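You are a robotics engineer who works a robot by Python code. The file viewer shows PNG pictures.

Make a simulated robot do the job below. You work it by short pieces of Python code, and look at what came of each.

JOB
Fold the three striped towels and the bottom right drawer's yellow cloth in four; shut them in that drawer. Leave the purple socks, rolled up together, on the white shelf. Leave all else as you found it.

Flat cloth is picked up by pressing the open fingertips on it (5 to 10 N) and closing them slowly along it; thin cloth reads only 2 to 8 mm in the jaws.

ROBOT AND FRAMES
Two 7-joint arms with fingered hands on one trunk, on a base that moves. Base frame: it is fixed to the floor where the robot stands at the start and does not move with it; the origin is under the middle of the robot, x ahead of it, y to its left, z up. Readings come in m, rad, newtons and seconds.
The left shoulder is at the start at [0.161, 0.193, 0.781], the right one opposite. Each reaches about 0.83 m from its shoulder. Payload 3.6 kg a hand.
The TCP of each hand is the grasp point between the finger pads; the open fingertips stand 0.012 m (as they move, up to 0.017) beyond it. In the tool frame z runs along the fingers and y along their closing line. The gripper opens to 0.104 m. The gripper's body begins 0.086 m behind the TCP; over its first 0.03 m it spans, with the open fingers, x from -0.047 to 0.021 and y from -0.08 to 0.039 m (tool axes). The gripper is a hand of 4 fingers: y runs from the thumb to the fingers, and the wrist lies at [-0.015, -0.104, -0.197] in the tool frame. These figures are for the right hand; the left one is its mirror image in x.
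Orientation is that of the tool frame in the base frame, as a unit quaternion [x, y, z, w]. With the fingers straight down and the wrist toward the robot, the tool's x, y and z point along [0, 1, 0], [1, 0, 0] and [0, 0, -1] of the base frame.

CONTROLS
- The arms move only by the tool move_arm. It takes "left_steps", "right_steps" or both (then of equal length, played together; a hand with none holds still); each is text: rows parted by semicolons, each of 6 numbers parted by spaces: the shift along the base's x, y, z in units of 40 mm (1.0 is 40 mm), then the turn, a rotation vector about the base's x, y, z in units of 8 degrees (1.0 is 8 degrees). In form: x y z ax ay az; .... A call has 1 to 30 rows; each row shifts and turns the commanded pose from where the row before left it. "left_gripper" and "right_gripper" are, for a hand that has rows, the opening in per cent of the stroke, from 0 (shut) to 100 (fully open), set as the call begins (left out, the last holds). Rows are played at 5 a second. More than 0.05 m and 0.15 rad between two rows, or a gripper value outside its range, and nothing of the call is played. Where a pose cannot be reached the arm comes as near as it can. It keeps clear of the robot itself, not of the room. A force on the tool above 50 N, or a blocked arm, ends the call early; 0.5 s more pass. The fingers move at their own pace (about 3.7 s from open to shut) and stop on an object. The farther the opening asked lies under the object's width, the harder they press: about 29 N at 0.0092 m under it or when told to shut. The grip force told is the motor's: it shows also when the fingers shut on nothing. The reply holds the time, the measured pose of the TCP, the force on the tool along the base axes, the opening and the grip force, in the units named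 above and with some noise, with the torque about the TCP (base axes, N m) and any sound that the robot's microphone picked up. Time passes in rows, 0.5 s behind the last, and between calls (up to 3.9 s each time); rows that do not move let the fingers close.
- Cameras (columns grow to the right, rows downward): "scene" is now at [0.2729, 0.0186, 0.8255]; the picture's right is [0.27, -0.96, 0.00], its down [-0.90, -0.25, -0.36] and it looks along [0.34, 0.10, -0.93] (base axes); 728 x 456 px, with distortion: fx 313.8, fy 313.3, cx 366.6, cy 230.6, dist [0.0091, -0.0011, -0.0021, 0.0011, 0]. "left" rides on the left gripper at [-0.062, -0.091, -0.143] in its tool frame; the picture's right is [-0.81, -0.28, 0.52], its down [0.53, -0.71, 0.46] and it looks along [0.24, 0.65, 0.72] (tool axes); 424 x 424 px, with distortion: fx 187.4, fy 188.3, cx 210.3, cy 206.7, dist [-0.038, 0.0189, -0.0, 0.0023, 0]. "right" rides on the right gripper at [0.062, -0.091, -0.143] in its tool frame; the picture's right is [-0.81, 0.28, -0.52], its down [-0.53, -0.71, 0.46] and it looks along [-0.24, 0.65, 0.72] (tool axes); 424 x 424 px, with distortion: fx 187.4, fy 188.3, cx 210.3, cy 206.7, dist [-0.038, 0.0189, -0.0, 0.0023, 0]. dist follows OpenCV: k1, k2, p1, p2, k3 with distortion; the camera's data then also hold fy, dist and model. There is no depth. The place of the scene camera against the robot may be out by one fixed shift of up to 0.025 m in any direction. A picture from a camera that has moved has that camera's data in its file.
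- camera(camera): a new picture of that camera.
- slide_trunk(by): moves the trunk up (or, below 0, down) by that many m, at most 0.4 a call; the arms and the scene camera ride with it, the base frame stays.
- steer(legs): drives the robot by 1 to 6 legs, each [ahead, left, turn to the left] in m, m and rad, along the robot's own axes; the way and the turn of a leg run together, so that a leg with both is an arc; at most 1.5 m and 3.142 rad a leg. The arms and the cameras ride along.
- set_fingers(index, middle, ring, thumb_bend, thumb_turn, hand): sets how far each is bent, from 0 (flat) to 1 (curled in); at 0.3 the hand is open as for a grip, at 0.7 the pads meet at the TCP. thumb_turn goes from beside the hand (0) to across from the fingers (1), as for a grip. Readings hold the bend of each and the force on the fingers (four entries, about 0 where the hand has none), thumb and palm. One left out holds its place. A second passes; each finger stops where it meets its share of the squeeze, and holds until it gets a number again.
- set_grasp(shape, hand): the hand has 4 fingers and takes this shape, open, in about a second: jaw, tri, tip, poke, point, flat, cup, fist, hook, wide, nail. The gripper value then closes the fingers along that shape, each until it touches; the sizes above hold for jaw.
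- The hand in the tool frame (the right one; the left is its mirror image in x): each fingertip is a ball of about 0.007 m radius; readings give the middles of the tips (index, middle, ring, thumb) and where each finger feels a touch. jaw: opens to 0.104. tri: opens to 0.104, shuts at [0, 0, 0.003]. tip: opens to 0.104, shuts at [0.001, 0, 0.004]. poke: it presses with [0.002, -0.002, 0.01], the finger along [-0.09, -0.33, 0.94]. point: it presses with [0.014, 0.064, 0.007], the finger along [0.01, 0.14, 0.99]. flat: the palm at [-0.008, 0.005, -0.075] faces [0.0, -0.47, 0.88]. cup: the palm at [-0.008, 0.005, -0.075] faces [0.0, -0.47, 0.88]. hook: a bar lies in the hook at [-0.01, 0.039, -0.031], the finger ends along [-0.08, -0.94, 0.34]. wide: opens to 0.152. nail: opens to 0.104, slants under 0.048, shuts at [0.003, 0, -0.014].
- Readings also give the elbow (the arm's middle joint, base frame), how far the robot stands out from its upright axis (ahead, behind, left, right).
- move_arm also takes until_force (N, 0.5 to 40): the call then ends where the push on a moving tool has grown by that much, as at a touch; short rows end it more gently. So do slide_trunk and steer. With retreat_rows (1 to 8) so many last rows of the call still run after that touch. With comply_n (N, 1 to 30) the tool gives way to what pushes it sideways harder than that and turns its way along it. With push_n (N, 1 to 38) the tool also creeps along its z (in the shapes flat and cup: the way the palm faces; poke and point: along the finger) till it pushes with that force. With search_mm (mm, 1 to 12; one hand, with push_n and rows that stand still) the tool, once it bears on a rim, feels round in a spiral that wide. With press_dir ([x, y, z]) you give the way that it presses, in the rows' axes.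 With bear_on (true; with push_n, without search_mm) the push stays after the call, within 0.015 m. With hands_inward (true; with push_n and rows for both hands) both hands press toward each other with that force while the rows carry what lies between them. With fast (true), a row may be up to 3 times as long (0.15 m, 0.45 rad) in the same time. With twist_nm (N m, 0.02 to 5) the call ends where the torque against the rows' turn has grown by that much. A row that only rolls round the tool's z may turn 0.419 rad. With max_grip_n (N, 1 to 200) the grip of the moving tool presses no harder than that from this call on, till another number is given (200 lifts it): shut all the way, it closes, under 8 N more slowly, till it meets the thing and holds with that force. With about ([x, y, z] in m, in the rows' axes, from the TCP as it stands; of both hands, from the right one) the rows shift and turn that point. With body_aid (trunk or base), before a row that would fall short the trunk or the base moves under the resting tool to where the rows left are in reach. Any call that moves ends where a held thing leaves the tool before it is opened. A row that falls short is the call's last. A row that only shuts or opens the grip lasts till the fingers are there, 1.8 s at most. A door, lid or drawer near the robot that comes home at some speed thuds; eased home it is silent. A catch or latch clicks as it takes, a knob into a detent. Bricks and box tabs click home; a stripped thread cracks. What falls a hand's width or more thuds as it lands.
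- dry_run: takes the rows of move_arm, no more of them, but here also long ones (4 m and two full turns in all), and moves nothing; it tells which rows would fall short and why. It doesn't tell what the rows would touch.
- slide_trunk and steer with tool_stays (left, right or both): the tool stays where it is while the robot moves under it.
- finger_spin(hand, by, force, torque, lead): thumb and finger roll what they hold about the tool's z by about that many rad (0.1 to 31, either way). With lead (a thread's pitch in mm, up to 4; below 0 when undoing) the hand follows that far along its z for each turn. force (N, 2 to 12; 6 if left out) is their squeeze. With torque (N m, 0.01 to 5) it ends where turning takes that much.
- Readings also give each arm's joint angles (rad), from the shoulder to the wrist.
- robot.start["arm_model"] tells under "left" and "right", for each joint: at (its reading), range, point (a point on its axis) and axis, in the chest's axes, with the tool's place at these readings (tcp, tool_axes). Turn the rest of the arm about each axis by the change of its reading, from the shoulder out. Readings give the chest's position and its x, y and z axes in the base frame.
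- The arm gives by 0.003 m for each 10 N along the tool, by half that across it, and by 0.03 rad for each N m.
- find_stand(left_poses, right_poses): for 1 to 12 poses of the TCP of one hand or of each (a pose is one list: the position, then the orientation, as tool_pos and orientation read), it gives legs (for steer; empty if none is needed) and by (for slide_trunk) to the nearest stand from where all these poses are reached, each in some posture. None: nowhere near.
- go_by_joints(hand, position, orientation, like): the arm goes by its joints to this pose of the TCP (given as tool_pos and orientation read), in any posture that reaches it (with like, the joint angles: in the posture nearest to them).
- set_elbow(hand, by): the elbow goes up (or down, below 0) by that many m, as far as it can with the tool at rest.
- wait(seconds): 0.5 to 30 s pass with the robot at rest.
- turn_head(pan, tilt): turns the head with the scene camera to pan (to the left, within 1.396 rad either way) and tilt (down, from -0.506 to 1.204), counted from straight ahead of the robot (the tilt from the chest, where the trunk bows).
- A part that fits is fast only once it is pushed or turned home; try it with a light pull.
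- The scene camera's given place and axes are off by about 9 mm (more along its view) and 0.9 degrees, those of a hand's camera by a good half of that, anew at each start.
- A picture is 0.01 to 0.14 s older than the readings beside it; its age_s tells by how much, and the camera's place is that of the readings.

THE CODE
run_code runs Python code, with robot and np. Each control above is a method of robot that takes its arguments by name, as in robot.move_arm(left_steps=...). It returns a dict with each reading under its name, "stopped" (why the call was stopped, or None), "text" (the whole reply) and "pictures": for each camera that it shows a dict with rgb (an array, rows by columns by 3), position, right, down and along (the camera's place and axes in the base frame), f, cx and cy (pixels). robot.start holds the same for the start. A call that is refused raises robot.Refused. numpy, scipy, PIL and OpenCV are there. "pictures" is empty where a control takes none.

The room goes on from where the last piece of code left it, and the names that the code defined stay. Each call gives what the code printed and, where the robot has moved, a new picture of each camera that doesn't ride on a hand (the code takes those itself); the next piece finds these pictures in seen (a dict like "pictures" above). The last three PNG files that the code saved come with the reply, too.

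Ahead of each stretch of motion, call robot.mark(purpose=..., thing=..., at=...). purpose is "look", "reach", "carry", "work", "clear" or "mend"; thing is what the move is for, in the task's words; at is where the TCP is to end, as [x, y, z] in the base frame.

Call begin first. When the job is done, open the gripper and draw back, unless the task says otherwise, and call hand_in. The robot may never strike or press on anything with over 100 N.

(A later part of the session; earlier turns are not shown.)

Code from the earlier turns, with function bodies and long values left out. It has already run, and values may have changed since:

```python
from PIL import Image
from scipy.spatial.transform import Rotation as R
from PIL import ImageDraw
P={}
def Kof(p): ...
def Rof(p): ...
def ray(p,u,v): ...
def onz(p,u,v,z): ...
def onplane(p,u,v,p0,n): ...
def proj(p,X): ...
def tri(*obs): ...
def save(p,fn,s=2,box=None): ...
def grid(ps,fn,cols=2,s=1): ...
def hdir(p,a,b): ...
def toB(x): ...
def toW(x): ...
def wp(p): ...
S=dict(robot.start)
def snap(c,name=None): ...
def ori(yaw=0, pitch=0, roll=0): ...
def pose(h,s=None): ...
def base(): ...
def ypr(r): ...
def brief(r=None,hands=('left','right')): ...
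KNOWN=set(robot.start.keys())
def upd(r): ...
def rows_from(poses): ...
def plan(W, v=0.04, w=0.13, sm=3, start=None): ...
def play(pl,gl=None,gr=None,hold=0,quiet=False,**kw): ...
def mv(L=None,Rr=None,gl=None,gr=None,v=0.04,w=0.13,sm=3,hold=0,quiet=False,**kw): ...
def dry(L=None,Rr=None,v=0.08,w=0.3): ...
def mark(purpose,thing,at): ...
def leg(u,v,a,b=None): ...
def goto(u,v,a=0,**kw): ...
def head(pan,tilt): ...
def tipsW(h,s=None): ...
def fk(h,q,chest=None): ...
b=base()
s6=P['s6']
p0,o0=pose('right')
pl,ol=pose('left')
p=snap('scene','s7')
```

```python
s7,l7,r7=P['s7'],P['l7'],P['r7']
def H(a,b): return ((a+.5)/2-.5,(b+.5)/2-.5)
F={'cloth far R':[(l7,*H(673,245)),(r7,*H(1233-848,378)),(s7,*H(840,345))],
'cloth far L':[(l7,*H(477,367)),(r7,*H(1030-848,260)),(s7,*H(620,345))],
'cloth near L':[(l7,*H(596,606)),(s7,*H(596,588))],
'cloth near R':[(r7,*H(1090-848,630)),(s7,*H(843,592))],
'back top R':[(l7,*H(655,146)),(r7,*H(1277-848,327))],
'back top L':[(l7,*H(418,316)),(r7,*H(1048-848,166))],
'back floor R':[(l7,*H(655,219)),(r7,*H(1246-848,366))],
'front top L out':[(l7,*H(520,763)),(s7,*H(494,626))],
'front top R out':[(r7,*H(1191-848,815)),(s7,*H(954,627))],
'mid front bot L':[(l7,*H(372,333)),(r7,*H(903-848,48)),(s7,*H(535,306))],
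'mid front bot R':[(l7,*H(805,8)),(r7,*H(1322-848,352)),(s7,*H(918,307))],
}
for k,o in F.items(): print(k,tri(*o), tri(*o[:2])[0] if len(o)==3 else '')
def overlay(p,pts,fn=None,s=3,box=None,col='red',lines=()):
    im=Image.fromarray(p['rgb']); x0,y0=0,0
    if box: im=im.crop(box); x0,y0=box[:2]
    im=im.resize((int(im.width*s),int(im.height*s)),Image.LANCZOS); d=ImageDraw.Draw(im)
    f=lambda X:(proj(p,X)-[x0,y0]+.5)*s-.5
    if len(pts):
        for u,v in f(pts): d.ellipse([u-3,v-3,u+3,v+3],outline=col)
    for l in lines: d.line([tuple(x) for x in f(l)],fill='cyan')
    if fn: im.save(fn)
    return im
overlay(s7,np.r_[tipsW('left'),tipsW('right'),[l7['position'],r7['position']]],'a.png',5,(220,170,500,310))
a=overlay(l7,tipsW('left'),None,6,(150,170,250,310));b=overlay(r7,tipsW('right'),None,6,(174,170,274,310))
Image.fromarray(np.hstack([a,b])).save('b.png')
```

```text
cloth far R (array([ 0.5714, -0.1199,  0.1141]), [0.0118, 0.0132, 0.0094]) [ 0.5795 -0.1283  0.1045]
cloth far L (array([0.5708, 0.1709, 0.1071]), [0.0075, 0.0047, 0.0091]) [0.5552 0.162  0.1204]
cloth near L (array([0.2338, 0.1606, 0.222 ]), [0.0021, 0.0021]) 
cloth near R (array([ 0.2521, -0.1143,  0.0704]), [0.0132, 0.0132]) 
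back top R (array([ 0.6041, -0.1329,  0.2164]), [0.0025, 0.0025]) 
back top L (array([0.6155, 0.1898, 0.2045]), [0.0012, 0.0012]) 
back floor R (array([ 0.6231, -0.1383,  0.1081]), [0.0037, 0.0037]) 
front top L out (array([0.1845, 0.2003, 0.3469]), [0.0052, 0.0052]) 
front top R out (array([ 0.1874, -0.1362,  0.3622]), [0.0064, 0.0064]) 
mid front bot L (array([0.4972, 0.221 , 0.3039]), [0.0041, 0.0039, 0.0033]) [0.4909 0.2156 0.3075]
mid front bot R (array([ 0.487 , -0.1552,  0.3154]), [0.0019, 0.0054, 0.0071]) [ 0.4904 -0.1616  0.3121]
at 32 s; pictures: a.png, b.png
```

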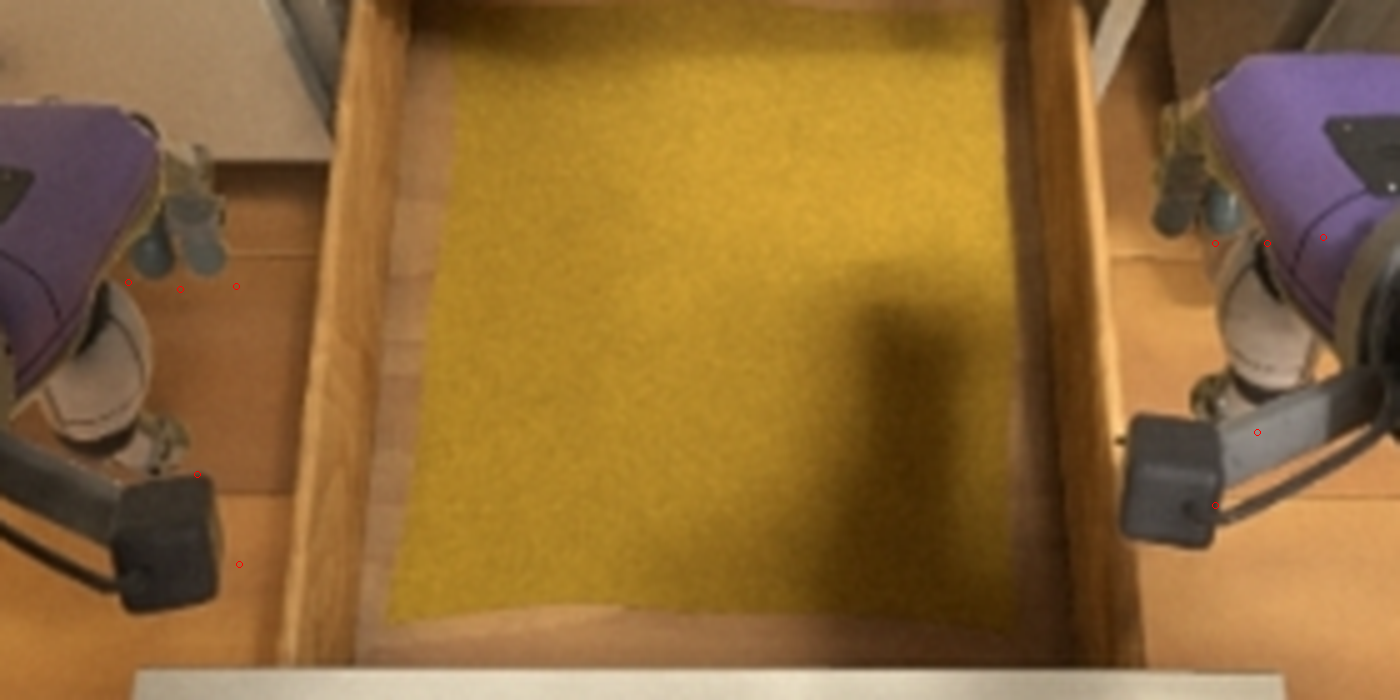

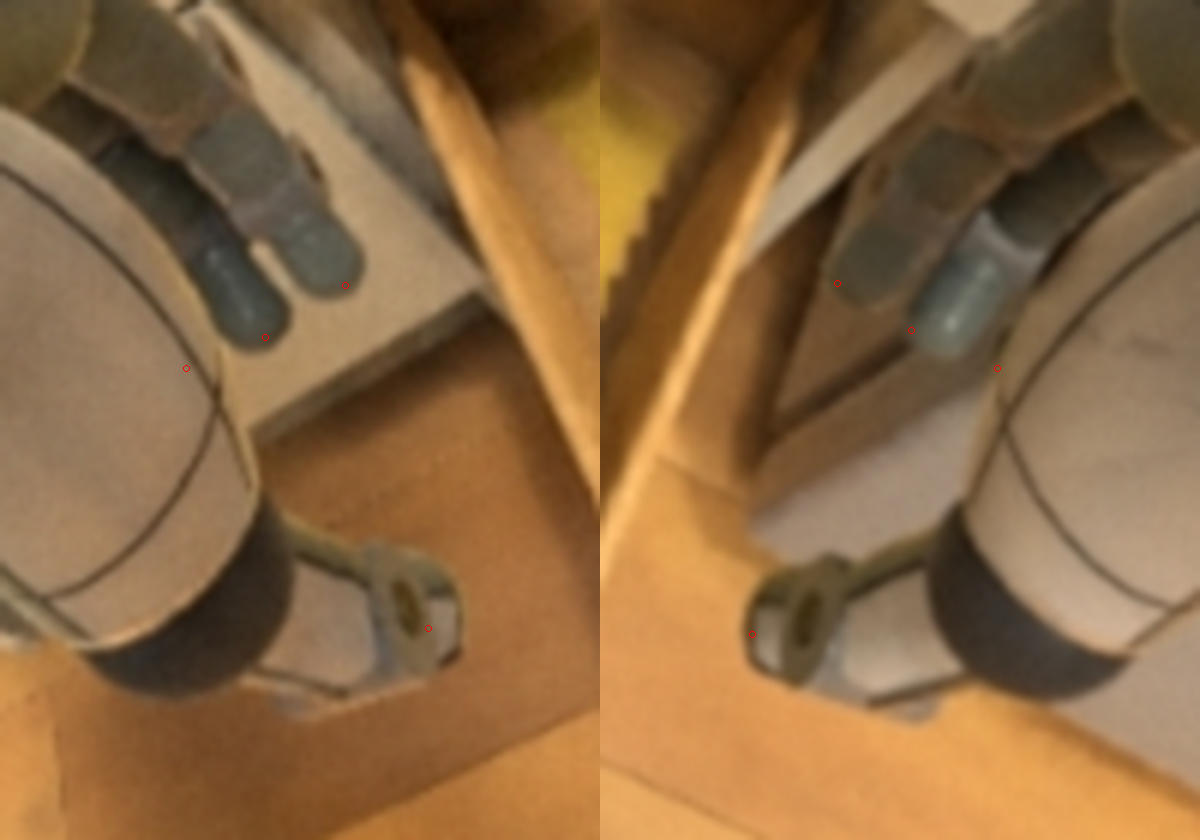

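```python
from scipy.optimize import least_squares
def T3(a,b): return ((a+.5)/3-.5,(b+.5)/3-.5)
def CR(a,b,s,x0,y0): return ((a+.5)/s-.5+x0,(b+.5)/s-.5+y0)
FEAT={
'A':[('s0',H(385,251)),('s4',H(525,396)),('s6',H(557,256)),('s7',H(440,121)),('l7',H(138,97))],
'B':[('s0',H(505,407)),('s4',H(574,545)),('l0',H(350,330)),('r1',T3(305,281)),('l7',H(366,337)),('r7',H(897-848,42)),('s7',H(531,305))],
'C':[('s0',H(1013,324)),('s4',H(990,380)),('s6',H(924,245)),('s7',H(1000,123)),('r0',H(1540-848,131)),('r7',H(1562-848,126)),('r1',T3(1210,421))],
'D':[('s0',H(912,458)),('s4',H(932,527)),('s6',H(886,394)),('s7',H(918,307)),('r0',H(1258-848,403)),('r7',H(1322-848,352)),('l7',H(805,8))],
'E':[('s0',H(115,356)),('s4',H(204,562)),('s6',H(287,417)),('s7',H(150,304))],
'floor1':[('s0',H(733,533)),('s4',H(765,666)),('l0',H(642,394)),('r0',H(1017-848,478)),('r1',T3(385,1117))],
'botR':[('s0',H(866,522)),('s4',H(893,620)),('r0',H(1172-848,490)),('l0',H(783,213)),('r1',T3(753,1051))],
'backTR':[('l7',H(655,146)),('r7',H(1277-848,327))],
'backTL':[('l7',H(418,316)),('r7',H(1048-848,166))],
'ftL':[('l7',H(520,763)),('s7',H(494,626)),('s6',H(568,629))],
'ftR':[('r7',H(1191-848,815)),('s7',H(954,627)),('s6',H(954,609))],
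'clNL':[('l7',H(596,606)),('s7',H(596,588))],
'clFR':[('l7',H(673,245)),('s7',H(840,345)),('s6',H(829,453))],
'cBL':[('s2',H(298,553)),('s3',H(1240,450))],
}
FIXZ={'floor1':0.0}
tl,tr=tipsW('left',s7['S']),tipsW('right',s7['S']); t1=tipsW('right',P['r1']['S'])
KNOWNPTS=[('s7',CR(205,257,5,220,170),tl[0]),('s7',CR(152,259,5,220,170),tl[1]),('s7',CR(1174,218,5,220,170),tr[0]),('s7',CR(1221,215,5,220,170),tr[1]),
('l7',CR(328,263,6,150,170),tl[0]),('l7',CR(253,314,6,150,170),tl[1]),('r7',CR(268,275,6,174,170),tr[0]),('r7',CR(345,322,6,174,170),tr[1]),('r1',T3(652,653),t1[0]),('r1',T3(692,676),t1[1])]
CAL={'s':np.zeros(9),'l':np.zeros(9),'r':np.zeros(9)}
def corr(p,c,cal=None):
    x=(cal or CAL)[c]; raw=p.get('raw',p); q=dict(p); q['raw']={k:raw[k] for k in ('position','right','down','along')}
    M=Rof(raw); q['position']=raw['position']+M@x[:3]+x[6:9]
    q['right'],q['down'],q['along']=(M@R.from_rotvec(x[3:6]).as_matrix()).T; q['c']=c
    return q
def bundle(verbose=True):
    names=list(FEAT); X0=[tri(*[(P[n],*uv) for n,uv in FEAT[k]])[0] for k in names]
    sig=np.r_[[.005,.005,.007],[.01]*3,[.01]*3,[.003]*3,[.006]*3,[.003]*3,[.006]*3]
    def unpack(x): return {'s':x[:9],'l':np.r_[x[9:15],0,0,0],'r':np.r_[x[15:21],0,0,0]}
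    used={n for k in names for n,_ in FEAT[k]}|{n for n,_,_ in KNOWNPTS}
    def res(x):
        cal=unpack(x); Q={n:corr(P[n],n[0],cal) for n in used}; out=list(x[:21]/sig)
        for i,k in enumerate(names):
            X=x[21+3*i:24+3*i]
            for n,uv in FEAT[k]: out+=list((proj(Q[n],X)[0]-uv)/0.8)
            if k in FIXZ: out.append((X[2]-FIXZ[k])/0.001)
        for n,uv,X in KNOWNPTS: out+=list((proj(Q[n],X)[0]-uv)/1.0)
        return np.array(out)
    s=least_squares(res,np.r_[np.zeros(21),np.ravel(X0)],loss='soft_l1',x_scale=0.01)
    CAL.update(unpack(s.x))
    for n in P: P[n]=corr(P[n],n[0])
    if verbose:
        print(CAL,'rms',np.sqrt(np.mean(s.fun[21:]**2)))
        for k in names: print(k,tri(*[(P[n],*uv) for n,uv in FEAT[k]]))
        print([np.round(proj(P[n],X)[0]-uv,1).tolist() for n,uv,X in KNOWNPTS])
bundle()
def snap(c,name=None):
    p=corr(wp(robot.camera(camera=c)['pictures'][c]),c[0]); p['S']=dict(S)
    if name: P[name]=p
    return p
```

```text
{'s': array([ 0.0019,  0.0026,  0.0058, -0.0016,  0.003 , -0.0023, -0.0103, -0.0081,  0.0102]), 'l': array([0.0022, 0.0053, 0.002 , 0.0056, 0.0025, 0.0006, 0.    , 0.    , 0.    ]), 'r': array([-0.0052,  0.0003,  0.0006, -0.0057,  0.0022,  0.0113,  0.    ,  0.    ,  0.    ])} rms 1.8819084090124418
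A (array([0.4862, 0.2153, 0.5167]), [0.0005, 0.0007, 0.0012, 0.0004, 0.0007])
B (array([0.483 , 0.211 , 0.3098]), [0.0004, 0.0038, 0.0183, 0.0032, 0.0091, 0.0006, 0.0046])
C (array([ 0.4878, -0.1622,  0.5155]), [0.0007, 0.001, 0.0002, 0.0006, 0.0005, 0.0014, 0.0004])
D (array([ 0.4845, -0.1612,  0.3101]), [0.0015, 0.0031, 0.0008, 0.0022, 0.0007, 0.002, 0.0016])
E (array([0.4849, 0.5908, 0.3052]), [0.001, 0.0003, 0.0006, 0.0011])
floor1 (array([ 0.4763,  0.0016, -0.0083]), [0.0033, 0.0006, 0.0045, 0.0036, 0.0018])
botR (array([ 0.4834, -0.1625,  0.1021]), [0.0018, 0.0008, 0.001, 0.0026, 0.0019])
backTR (array([ 0.5974, -0.1318,  0.2158]), [0.0025, 0.0025])
backTL (array([0.6138, 0.1886, 0.2024]), [0.0004, 0.0004])
ftL (array([0.1789, 0.2101, 0.3063]), [0.0001, 0.0001, 0.0001])
ftR (array([ 0.1803, -0.163 ,  0.305 ]), [0.0004, 0.0003, 0.0005])
clNL (array([0.2452, 0.1749, 0.0995]), [0.0006, 0.0006])
clFR (array([ 0.5721, -0.1273,  0.0964]), [0.0049, 0.0022, 0.0028])
cBL (array([1.0161, 0.582 , 0.7664]), [0.0002, 0.0002])
[[0.5, -0.1], [0.1, 0.0], [-0.2, -0.2], [0.5, 0.4], [0.3, -0.2], [-0.5, 0.2], [-0.4, -0.1], [-1.0, -0.1], [0.1, 0.3], [-0.2, 0.5]]
at 32 s; pictures: none, as the robot has not moved
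```

```python
FEAT['B']=[o for o in FEAT['B'] if o[0] not in('l0','l7')]
FEAT.pop('clFR');FIXZ={}
bundle()
s7,l7,r7,s6=P['s7'],P['l7'],P['r7'],P['s6']
for z in (0.11,0.12,0.13):
    print(z,'s7',[onz(s7,*H(*q),z)[:2] for q in [(622,345),(730,339),(840,345),(596,588),(720,584),(843,592)]])
    print('  l7',[onz(l7,*H(*q),z)[:2] for q in [(477,367),(673,245),(596,606)]],'r7',[onz(r7,*H(a-848,b),z)[:2] for a,b in [(1030,260),(1233,378),(1090,630)]])
    print('  floor edges',[onz(s7,*CR(a,b,5,220,170),z)[:2] for a,b in [(410,40),(357,650),(1030,40),(1072,650)]])
print('wall tops',[onz(s7,*CR(a,b,5,220,170),0.215)[:2] for a,b in [(372,10),(297,650),(1075,10),(1122,650)]])
print('knee',onz(s7,270,369,0.38))
```

```text
{'s': array([ 0.0029,  0.0032,  0.0057,  0.0002,  0.0022, -0.0022, -0.0104, -0.0075,  0.0097]), 'l': array([0.0021, 0.0047, 0.0022, 0.0033, 0.0032, 0.0014, 0.    , 0.    , 0.    ]), 'r': array([-0.0055,  0.0002,  0.    , -0.0063,  0.0027,  0.0117,  0.    ,  0.    ,  0.    ])} rms 0.6677952791242079
A (array([0.4866, 0.2154, 0.5164]), [0.0004, 0.0006, 0.001, 0.0004, 0.0007])
B (array([0.4855, 0.2147, 0.3075]), [0.0026, 0.0011, 0.0006, 0.0003, 0.0025])
C (array([ 0.4875, -0.1621,  0.5158]), [0.0006, 0.0009, 0.0002, 0.0005, 0.0003, 0.0014, 0.0002])
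D (array([ 0.485 , -0.1613,  0.3097]), [0.0017, 0.003, 0.0006, 0.0022, 0.0008, 0.0019, 0.0013])
E (array([0.4851, 0.591 , 0.3056]), [0.0009, 0.0001, 0.0007, 0.0011])
floor1 (array([ 0.4768,  0.0018, -0.0093]), [0.0029, 0.0009, 0.0038, 0.0039, 0.0016])
botR (array([ 0.4836, -0.1625,  0.1015]), [0.0019, 0.0003, 0.0009, 0.0023, 0.0018])
backTR (array([ 0.598 , -0.132 ,  0.2149]), [0.0029, 0.0029])
backTL (array([0.6136, 0.1887, 0.2021]), [0.0008, 0.0008])
ftL (array([0.1789, 0.21  , 0.3066]), [0.0002, 0.0002, 0.0001])
ftR (array([ 0.1802, -0.1623,  0.3061]), [0.0003, 0.0002, 0.0005])
clNL (array([0.2445, 0.1742, 0.1044]), [0.0011, 0.0011])
cBL (array([1.0166, 0.5829, 0.7666]), [0.0002, 0.0002])
[[0.5, -0.1], [0.1, 0.1], [-0.1, -0.1], [0.6, 0.4], [0.2, -0.1], [-0.6, 0.3], [-0.2, -0.1], [-0.9, -0.2], [0.2, 0.3], [-0.1, 0.4]]
0.11 s7 [array([0.5654, 0.1646]), array([0.5755, 0.0217]), array([ 0.5669, -0.124 ]), array([0.2445, 0.1725]), array([0.2497, 0.0312]), array([ 0.2412, -0.1088])]
  l7 [array([0.561 , 0.1616]), array([ 0.5523, -0.1179]), array([0.2428, 0.174 ])] r7 [array([0.5609, 0.1673]), array([ 0.5839, -0.1278]), array([ 0.2397, -0.1151])]
  floor edges [array([0.549 , 0.1876]), array([0.2312, 0.1867]), array([ 0.5507, -0.1385]), array([ 0.2327, -0.1371])]
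0.12 s7 [array([0.5592, 0.1626]), array([0.5692, 0.0216]), array([ 0.5607, -0.1221]), array([0.2427, 0.1703]), array([0.2479, 0.031 ]), array([ 0.2395, -0.107 ])]
  l7 [array([0.5517, 0.1608]), array([ 0.5432, -0.1116]), array([0.2416, 0.1729])] r7 [array([0.552 , 0.1614]), array([ 0.5744, -0.1263]), array([ 0.2389, -0.1138])]
  floor edges [array([0.543 , 0.1852]), array([0.2296, 0.1843]), array([ 0.5447, -0.1363]), array([ 0.2311, -0.1349])]
0.13 s7 [array([0.553 , 0.1605]), array([0.5628, 0.0216]), array([ 0.5545, -0.1201]), array([0.241 , 0.1682]), array([0.2461, 0.0308]), array([ 0.2378, -0.1053])]
  l7 [array([0.5424, 0.16  ]), array([ 0.5341, -0.1053]), array([0.2404, 0.1718])] r7 [array([0.5431, 0.1555]), array([ 0.5649, -0.1247]), array([ 0.2381, -0.1126])]
  floor edges [array([0.5371, 0.1828]), array([0.2281, 0.1819]), array([ 0.5387, -0.1341]), array([ 0.2295, -0.1328])]
wall tops [array([0.5017, 0.1811]), array([0.2147, 0.1851]), array([ 0.5033, -0.1371]), array([ 0.2162, -0.1339])]
knee [0.0991 0.1422 0.38  ]
at 32 s; pictures: none, as the robot has not moved
```

```python
mark("reach","the yellow cloth",[0.525,0.122,0.125])
goto(-0.088,0.024,0)
WL=[([0.38,0.122,0.30],ori(0,0)),([0.42,0.122,0.15],ori(0,4)),([0.525,0.122,0.14],ori(0,4)),([0.525,0.122,0.12],None)]
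WR=[([0.38,-0.075,0.30],ori(0,0)),([0.42,-0.075,0.15],ori(0,4)),([0.525,-0.075,0.14],ori(0,4)),([0.525,-0.075,0.12],None)]
dry(WL,WR,v=0.04)
```

```text
>> stops so far: 1
t 33.1 stopped None base [-0.0874  0.0284 -0.003 ] chest [0.0586 0.0255 0.7952] trunk [-0.012, 0.524]
  left [0.3435 0.1905 0.3651] ypr [ 0.6 -0.   0. ] F [-0.1  0.2  0.2] gap 0.0465 grip 0.0 ff [0.1, 0.0, 0.1, 0.0, 0.0, 0.1] elb [-0.03  0.28  0.49]
  right [ 0.3583 -0.1338  0.3672] ypr [0.4 0.3 0.2] F [ 0.6 -0.1  0.3] gap 0.0476 grip 0.0 ff [0.1, 0.0, 0.0, 0.1, 0.0, 0.0] elb [ 0.14 -0.41  0.6 ]
dry(10 rows): every row is in reach
left fingertips at the last pose, as now bent (base frame): [[0.535, 0.191, 0.118], [0.532, 0.207, 0.118], [0.531, 0.223, 0.122], [0.473, 0.188, 0.115]]
right fingertips at the last pose, as now bent (base frame): [[0.56, 0.007, 0.118], [0.563, -0.009, 0.118], [0.565, -0.026, 0.122], [0.499, -0.007, 0.115]]
at 33 s; pictures: scene
```

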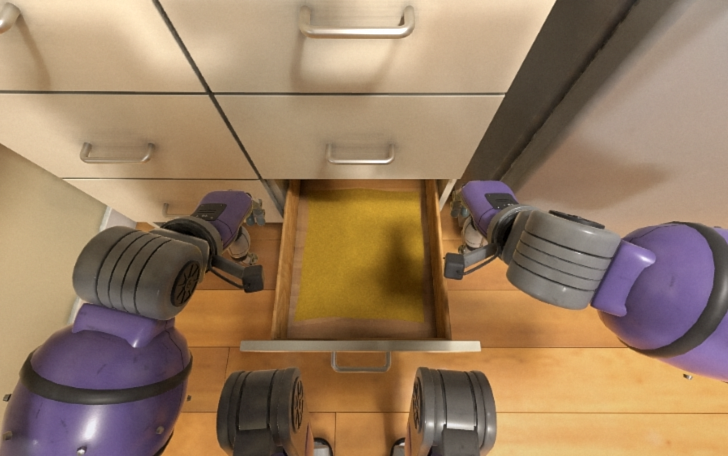

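```python
mv(L=[([0.37,0.122,0.31],ori(0,0)),([0.41,0.120,0.17],ori(0,3)),([0.47,0.120,0.143],ori(0,3))],Rr=[([0.37,-0.073,0.31],ori(0,0)),([0.41,-0.073,0.17],ori(0,3)),([0.47,-0.073,0.143],ori(0,3))],gl=38,gr=38,v=0.03)
grid([snap('left','l8'),snap('right','r8')],'b.png',2,2)
p=snap('scene','s8')
```

```text
>> left joints allow a turn about the tool's z of: [0.698, -0.175] | right joints allow a turn about the tool's z of: [1.396, -1.571] | stops so far: 1
t 36.1 stopped None base [-0.0872  0.0284 -0.003 ] chest [0.0588 0.0255 0.7952] trunk [-0.012, 0.524]
  left [0.4708 0.1202 0.1432] ypr [ 0.1  2.9 -0. ] F [-0.3  0.1  0.3] gap 0.04 grip 0.0 ff [0.0, 0.1, 0.0, 0.0, 0.0, 0.0] elb [0.13 0.24 0.47]
  right [ 0.4706 -0.0737  0.1433] ypr [ 0.1  3.  -0.1] F [ 0.1  0.2 -0.2] gap 0.0403 grip 0.1 ff [0.0, 0.0, 0.0, 0.0, 0.0, 0.0] elb [ 0.19 -0.26  0.5 ]
at 36 s; pictures: scene, b.png
```

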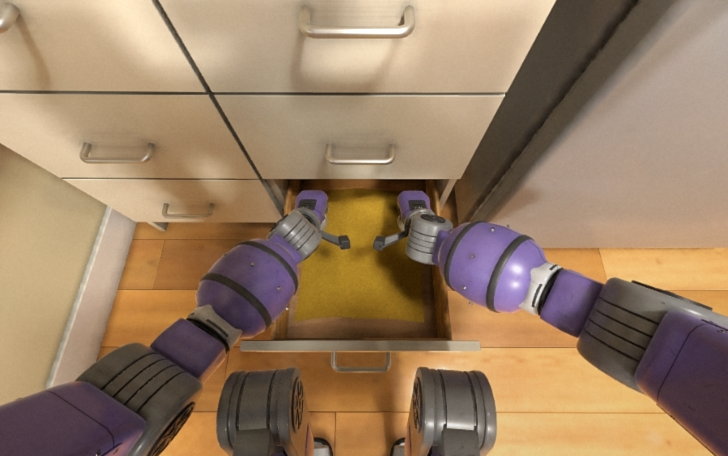

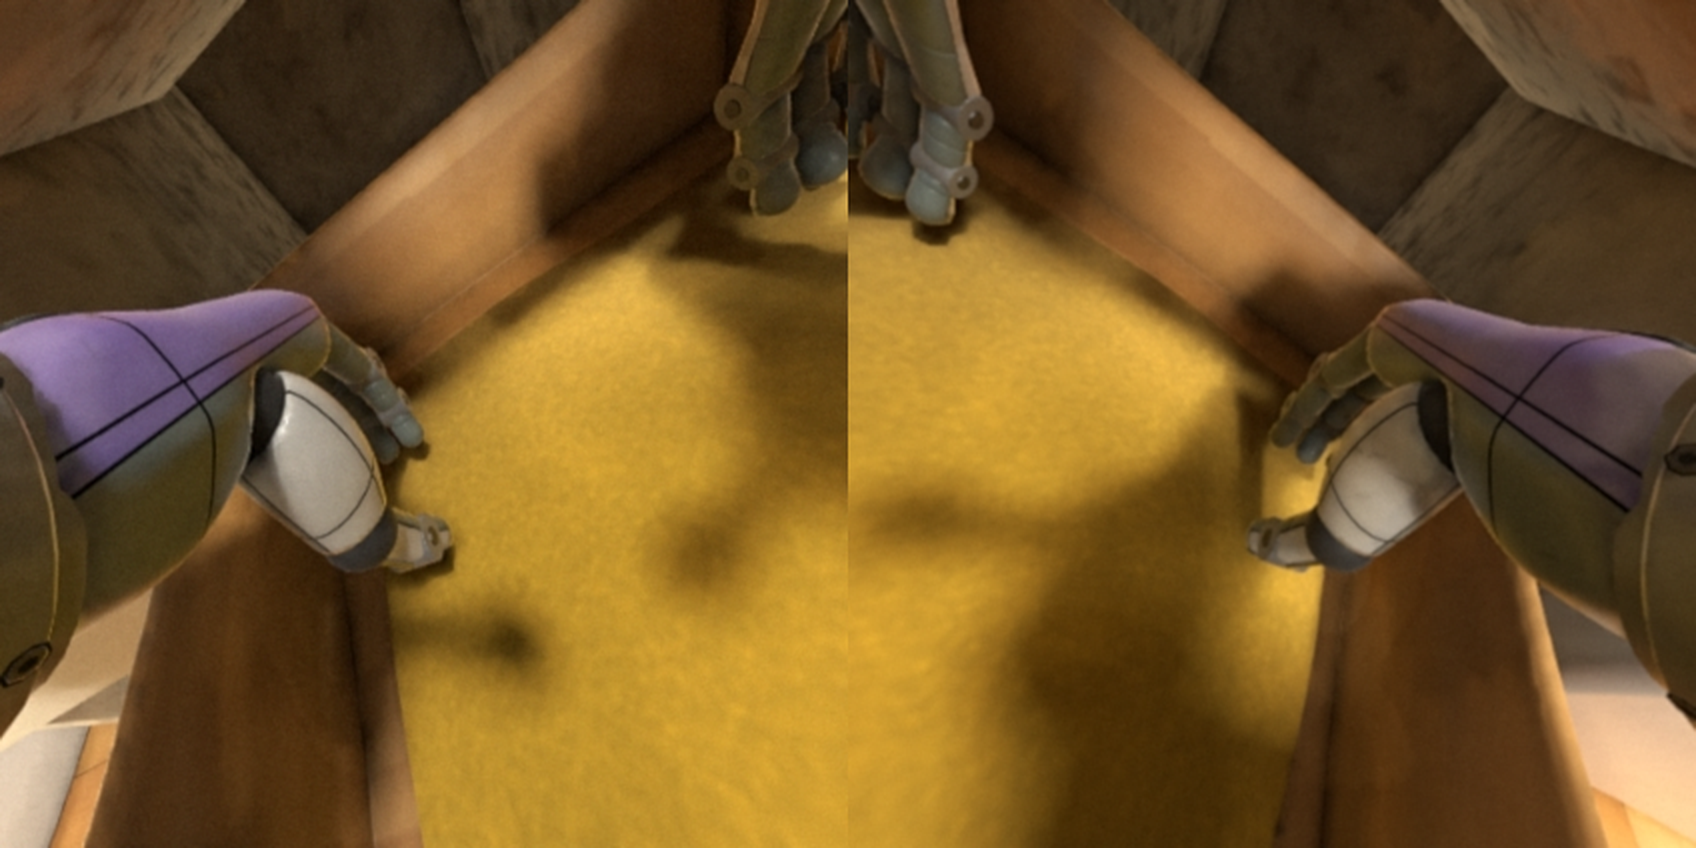

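```python
l8,r8=P['l8'],P['r8']
for z in (0.115,0.125):
    print(z,[onz(l8,*H(*q),z)[:2] for q in [(420,378),(520,290),(700,185),(388,590),(420,840)]],[onz(r8,*H(a-848,b),z)[:2] for a,b in [(1270,380),(1140,280),(990,190),(1325,590),(1275,840)]])
mv(L=[([0.517,0.120,0.145],None)],Rr=[([0.519,-0.073,0.145],None)],v=0.012,until_force=4)
r=mv(L=[([0.517,0.120,0.12],None)],Rr=[([0.519,-0.073,0.12],None)],v=0.002,sm=1,until_force=3)
grid([snap('left','l9'),snap('right','r9')],'b.png',2,2)
```

```text
0.115 [array([0.5593, 0.1071]), array([0.5751, 0.0224]), array([ 0.5602, -0.0852]), array([0.4412, 0.1627]), array([0.3572, 0.1691])] [array([ 0.5586, -0.0588]), array([0.5682, 0.045 ]), array([0.5589, 0.1347]), array([ 0.4458, -0.1269]), array([ 0.3555, -0.1199])]
0.125 [array([0.5476, 0.1041]), array([0.5625, 0.0247]), array([ 0.5485, -0.0763]), array([0.4368, 0.1563]), array([0.3581, 0.1622])] [array([ 0.5471, -0.0556]), array([0.556 , 0.0418]), array([0.5473, 0.126 ]), array([ 0.4412, -0.1195]), array([ 0.3564, -0.1129])]
>> left joints allow a turn about the tool's z of: [0.524, -0.873] | right joints allow a turn about the tool's z of: [1.047, -1.047] | stops so far: 1
t 38.7 stopped None base [-0.0872  0.0284 -0.003 ] chest [0.0587 0.0255 0.7954] trunk [-0.012, 0.524]
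  left [0.5169 0.12   0.145 ] ypr [0.1 3.  0. ] F [-0.3  0.3  0.6] gap 0.04 grip 0.0 ff [0.0, 0.0, 0.0, 0.1, 0.1, 0.0] elb [0.17 0.23 0.48]
  right [ 0.5185 -0.0725  0.1445] ypr [ 0.1  3.1 -0.2] F [ 0.2 -0.2  0.2] gap 0.0403 grip 0.1 ff [0.1, 0.0, 0.0, 0.0, 0.0, 0.1] elb [ 0.22 -0.23  0.51]
>> left joints allow a turn about the tool's z of: [0.524, -0.873] | right joints allow a turn about the tool's z of: [0.873, -1.047] | stops so far: 1 | stopped in row 8 (right hand): the force on the tool changed by as much as was asked; the commanded pose now lies on the row's line, as far along as the tool got
t 40.9 stopped stopped in row 8 (right hand): the force on the tool changed by as much as was asked; the commanded pose now lies on the row's line, as far along as the tool got base [-0.0872  0.0284 -0.003 ] chest [0.0587 0.0256 0.7954] trunk [-0.012, 0.524]
  left [0.517  0.1197 0.1324] ypr [0.1 3.  0. ] F [-0.2  0.1  0. ] gap 0.04 grip 0.1 ff [0.0, 0.0, 0.0, 0.0, 0.0, 0.0] elb [0.18 0.22 0.49]
  right [ 0.5189 -0.0725  0.1323] ypr [ 0.1  3.  -0.1] F [ 0.4 -0.4  1.1] gap 0.0406 grip 0.1 ff [0.1, 0.0, 0.0, 0.0, 0.0, 0.0] elb [ 0.23 -0.22  0.51]
at 41 s; pictures: scene, b.png
```

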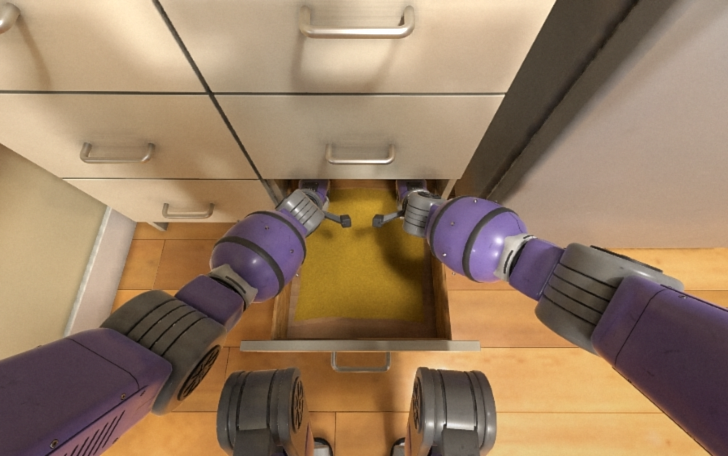

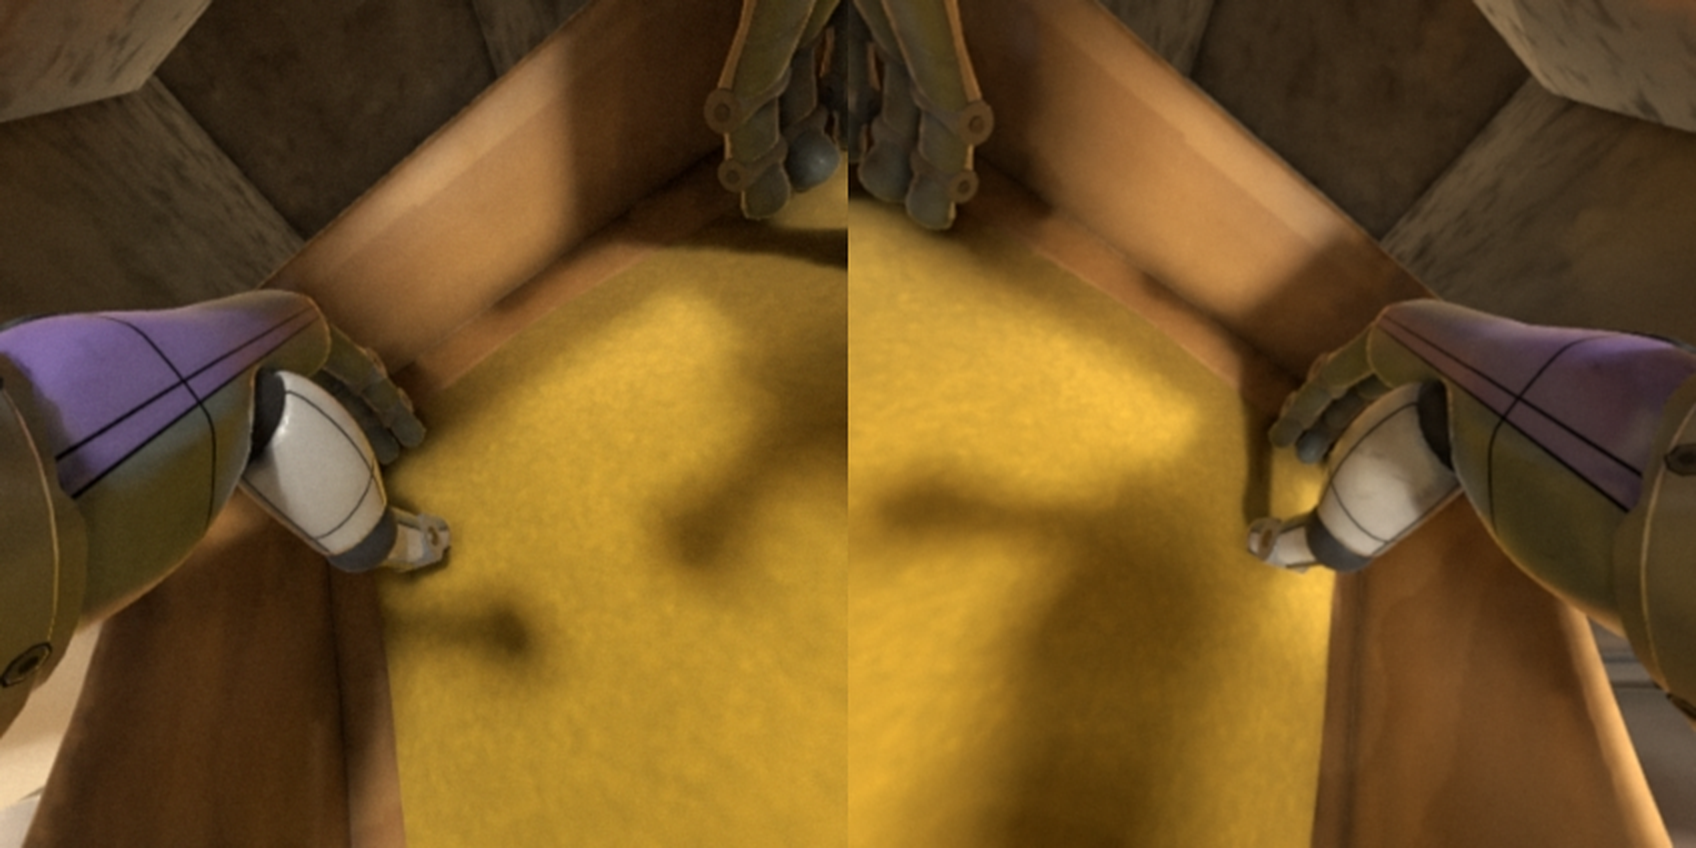

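```python
def still(hands,n,g=None,quiet=False,**kw):
    a={h+'_steps':'; '.join(['0 0 0 0 0 0']*n) for h in hands}
    if g is not None:
        for h in hands: a[h+'_gripper']=g
    r=upd(robot.move_arm(**a,**kw))
    if not quiet: brief(hands=hands)
    return r
def upd(r):
    for k,v in r.items():
        if k!='pictures': S[k]=v
    extra=[l for l in r['text'].split('\n') if l.split(':')[0] not in KNOWN and 'joints allow' not in l and not l.startswith('stops so far') and 'mean force' not in l and '_touch' not in l and not l.startswith('stopped in')]
    if extra: print('>>',' | '.join(extra))
    return r
B=('left','right')
mark("work","pinch up the yellow cloth",[0.518,0.12,0.13])
still(B,5,push_n=6)
still(B,9,g=0,push_n=6)
print(S['left_fingertips'],S['right_fingertips'])
grid([snap('left','l9'),snap('right','r9')],'b.png',2,2)
```

```text
t 42.4 stopped None base [-0.0872  0.0284 -0.003 ] chest [0.0581 0.0256 0.7955] trunk [-0.012, 0.524]
  left [0.5175 0.1186 0.1322] ypr [ 0.   2.8 -0. ] F [-0.8  0.5  5.9] gap 0.0395 grip 0.1 ff [0.0, 0.0, 0.0, 0.0, 0.0, 0.0] elb [0.18 0.22 0.49]
  right [ 0.5192 -0.0716  0.1322] ypr [ 0.1  2.9 -0. ] F [ 0.1 -1.1  6.6] gap 0.04 grip 0.1 ff [0.0, 0.1, 0.0, 0.0, 0.0, 0.1] elb [ 0.23 -0.21  0.51]
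t 46.0 stopped None base [-0.0872  0.0284 -0.003 ] chest [0.0584 0.0256 0.7954] trunk [-0.012, 0.524]
  left [0.5171 0.1199 0.1303] ypr [0.1 3.  0. ] F [0.3 0.6 3.3] gap 0.0 grip 29.2 ff [0.0, 0.0, 0.0, 0.0, 0.0, 0.0] elb [0.18 0.22 0.49]
  right [ 0.5185 -0.0725  0.1308] ypr [ 0.1  3.1 -0.3] F [-0.2 -0.8  3.2] gap 0.0 grip 28.9 ff [0.0, 0.1, 0.0, 0.0, 0.0, 0.0] elb [ 0.22 -0.21  0.51]
[[-0.0086, 0.0026, 0.0039], [0.0125, -0.0023, 0.0026], [0.0274, 0.0005, 0.0003], [0.0004, 0.0025, 0.0018]] [[0.0073, 0.0008, 0.0046], [-0.0104, 0.0016, 0.0052], [-0.026, 0.0006, 0.0003], [-0.0005, 0.0015, 0.003]]
at 46 s; pictures: scene, b.png
```

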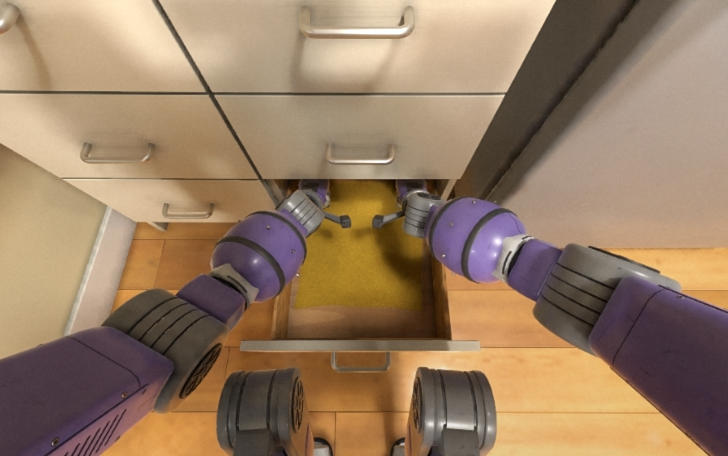

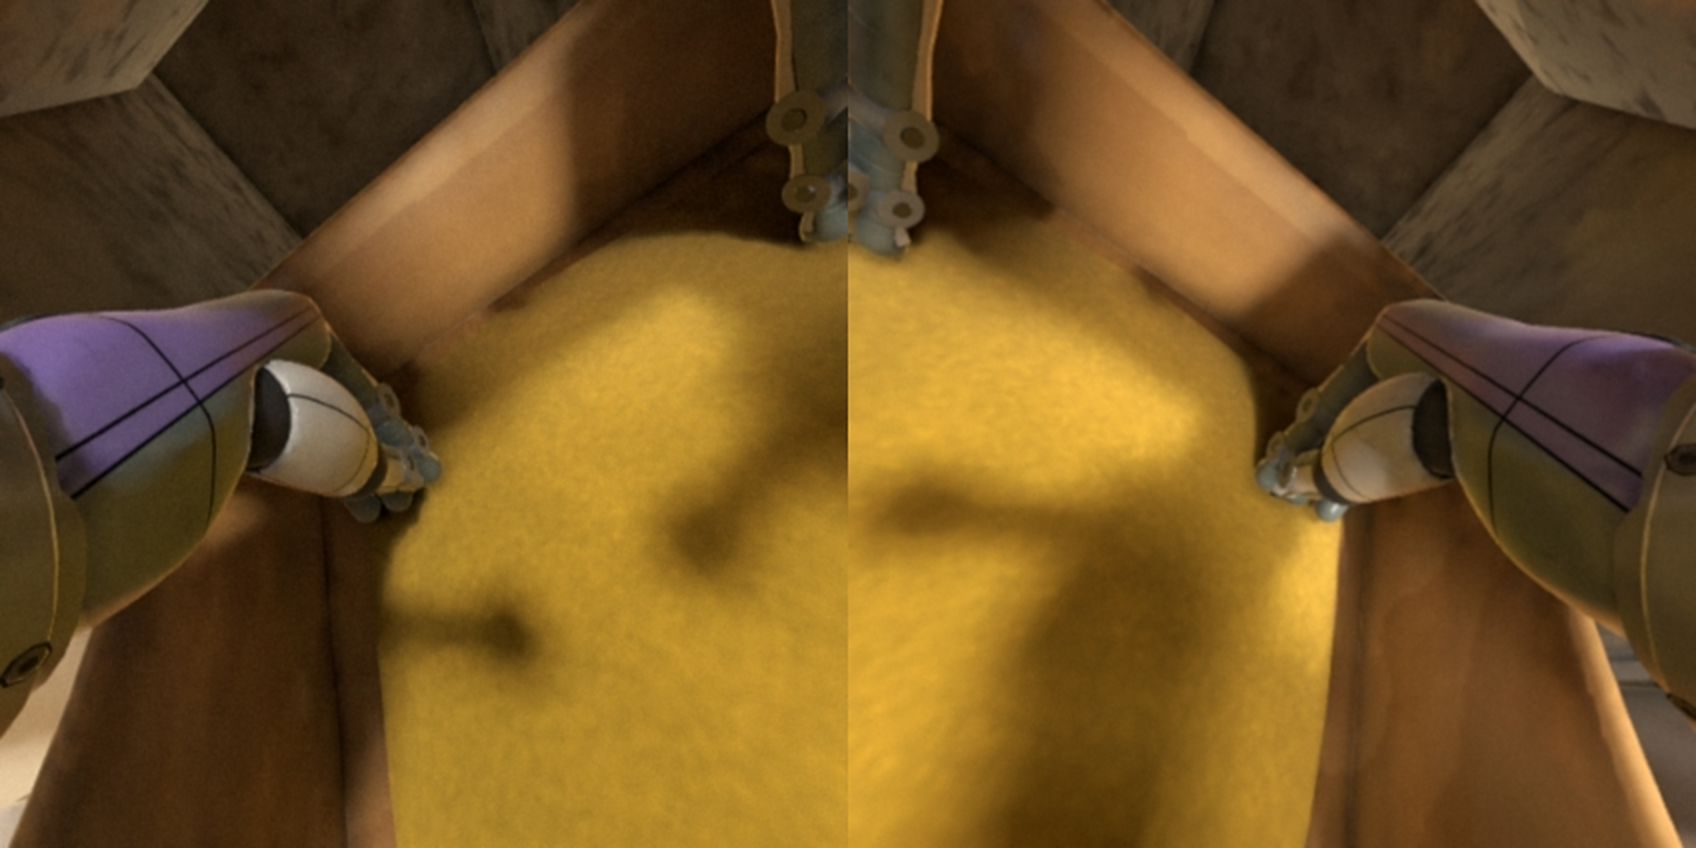

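```python
mark("carry","the yellow cloth",[0.43,0.12,0.2])
mv(L=[([0.512,0.120,0.143],None),([0.46,0.120,0.155],None),([0.43,0.120,0.19],None)],Rr=[([0.512,-0.073,0.143],None),([0.46,-0.073,0.155],None),([0.43,-0.073,0.19],None)],v=0.012)
grid([snap('left','l9'),snap('right','r9')],'b.png',2,2)
```

```text
t 49.4 stopped None base [-0.0872  0.0284 -0.003 ] chest [0.0587 0.0255 0.7956] trunk [-0.012, 0.524]
  left [0.4297 0.1202 0.1883] ypr [ 0.1  2.9 -0. ] F [ 0.2 -0.   0.1] gap 0.0 grip 2.9 ff [0.0, 0.0, 0.0, 0.1, 0.1, 0.1] elb [0.08 0.27 0.47]
  right [ 0.4298 -0.0726  0.1894] ypr [ 0.1  3.1 -0.2] F [ 0.3 -0.2 -0.5] gap 0.0 grip 3.0 ff [0.0, 0.0, 0.0, 0.0, 0.0, 0.0] elb [ 0.17 -0.3   0.51]
at 50 s; pictures: scene, b.png
```

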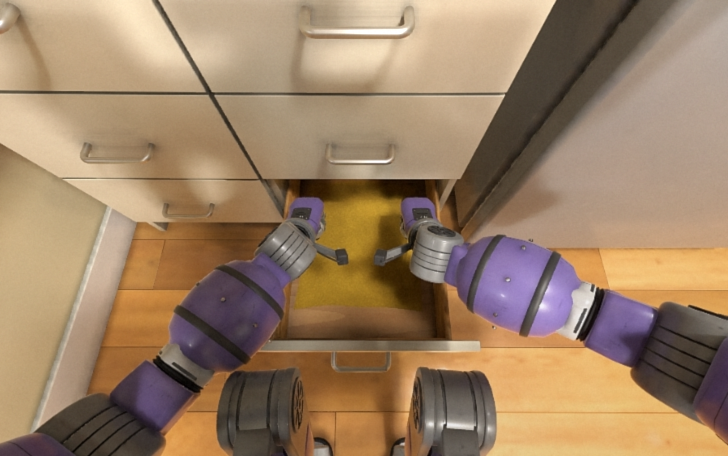

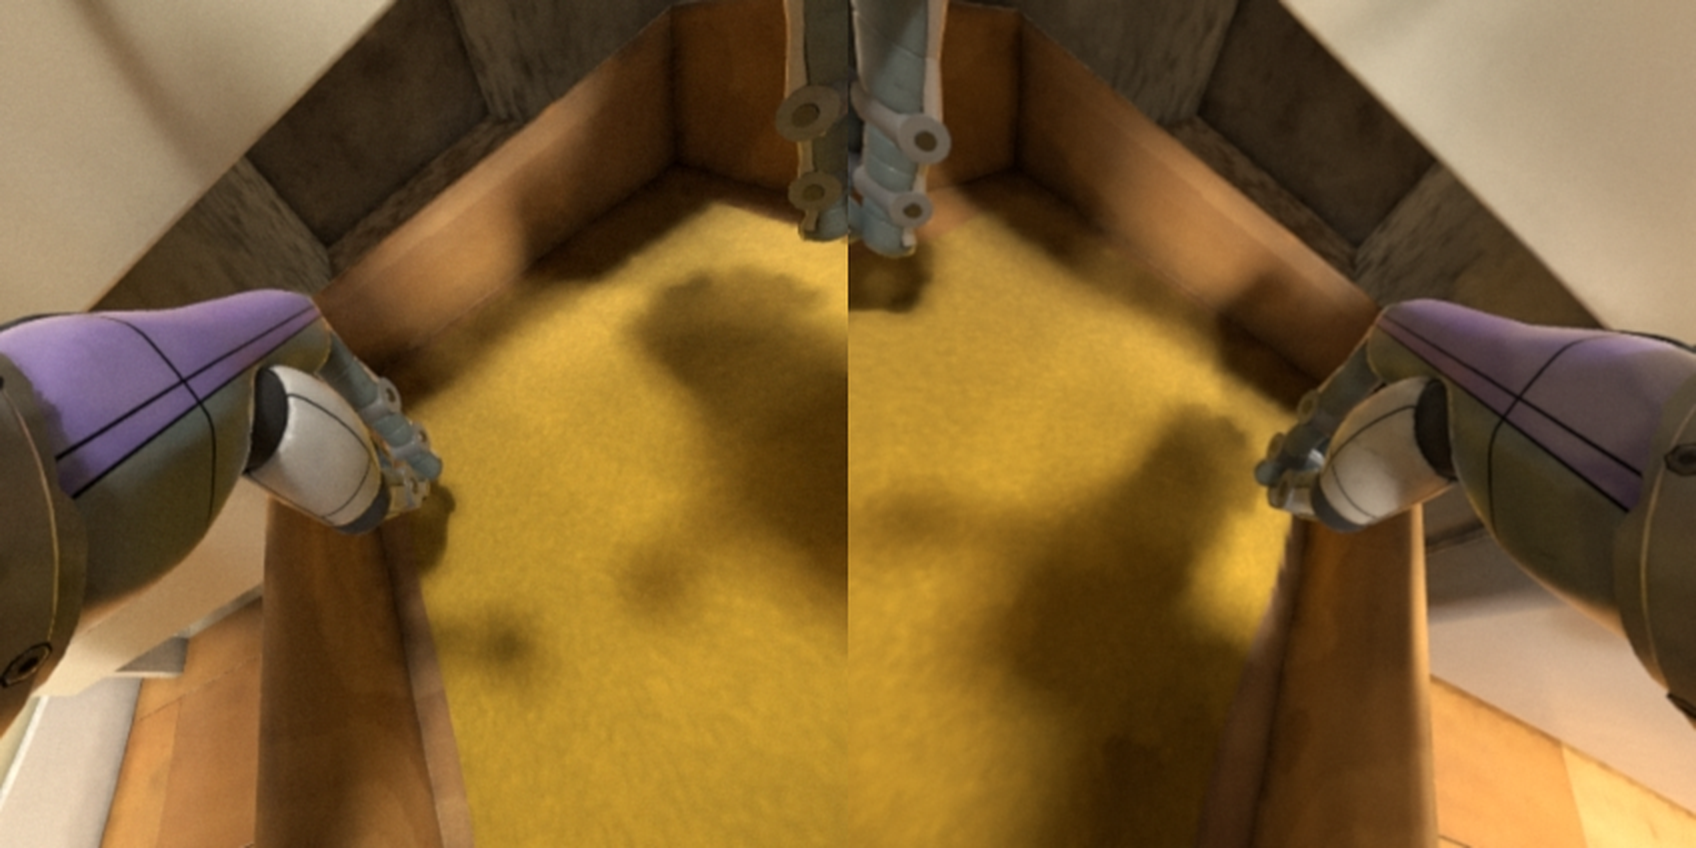

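```python
l9,r9=P['l9'],P['r9']
z=0.119
print([onz(l9,*H(*q),z)[:2] for q in [(420,410),(520,290),(712,201),(425,590),(472,840)]],[onz(r9,*H(a-848,b),z)[:2] for a,b in [(1285,412),(1140,280),(975,215),(1270,600),(1200,840)]])
mark("mend","the yellow cloth",[0.505,0.12,0.13])
mv(L=[([0.45,0.120,0.15],ori(0,1)),([0.505,0.120,0.142],None)],Rr=[([0.45,-0.073,0.15],ori(0,1)),([0.505,-0.073,0.142],None)],v=0.012,gl=90,gr=90,hold=2)
grid([snap('left','l9'),snap('right','r9')],'b.png',2,2)
```

```text
[array([0.5348, 0.1293]), array([0.5865, 0.0133]), array([ 0.5474, -0.1141]), array([0.408 , 0.1644]), array([0.3087, 0.1722])] [array([ 0.5441, -0.0933]), array([0.5787, 0.0591]), array([0.5378, 0.1598]), array([ 0.4035, -0.119 ]), array([ 0.3052, -0.1119])]
t 52.9 stopped None base [-0.0872  0.0284 -0.003 ] chest [0.0586 0.0255 0.7957] trunk [-0.012, 0.524]
  left [0.5052 0.1191 0.1425] ypr [0.  1.3 0.1] F [-0.3  0.3  0.3] gap 0.0946 grip 0.1 ff [0.1, 0.0, 0.1, 0.1, 0.0, 0.0] elb [0.17 0.23 0.48]
  right [ 0.5052 -0.0728  0.1418] ypr [0.  1.1 0.2] F [ 0.2 -0.2  0.3] gap 0.0967 grip 0.1 ff [0.0, 0.0, 0.0, 0.0, 0.0, 0.0] elb [ 0.22 -0.24  0.51]
at 53 s; pictures: scene, b.png
```

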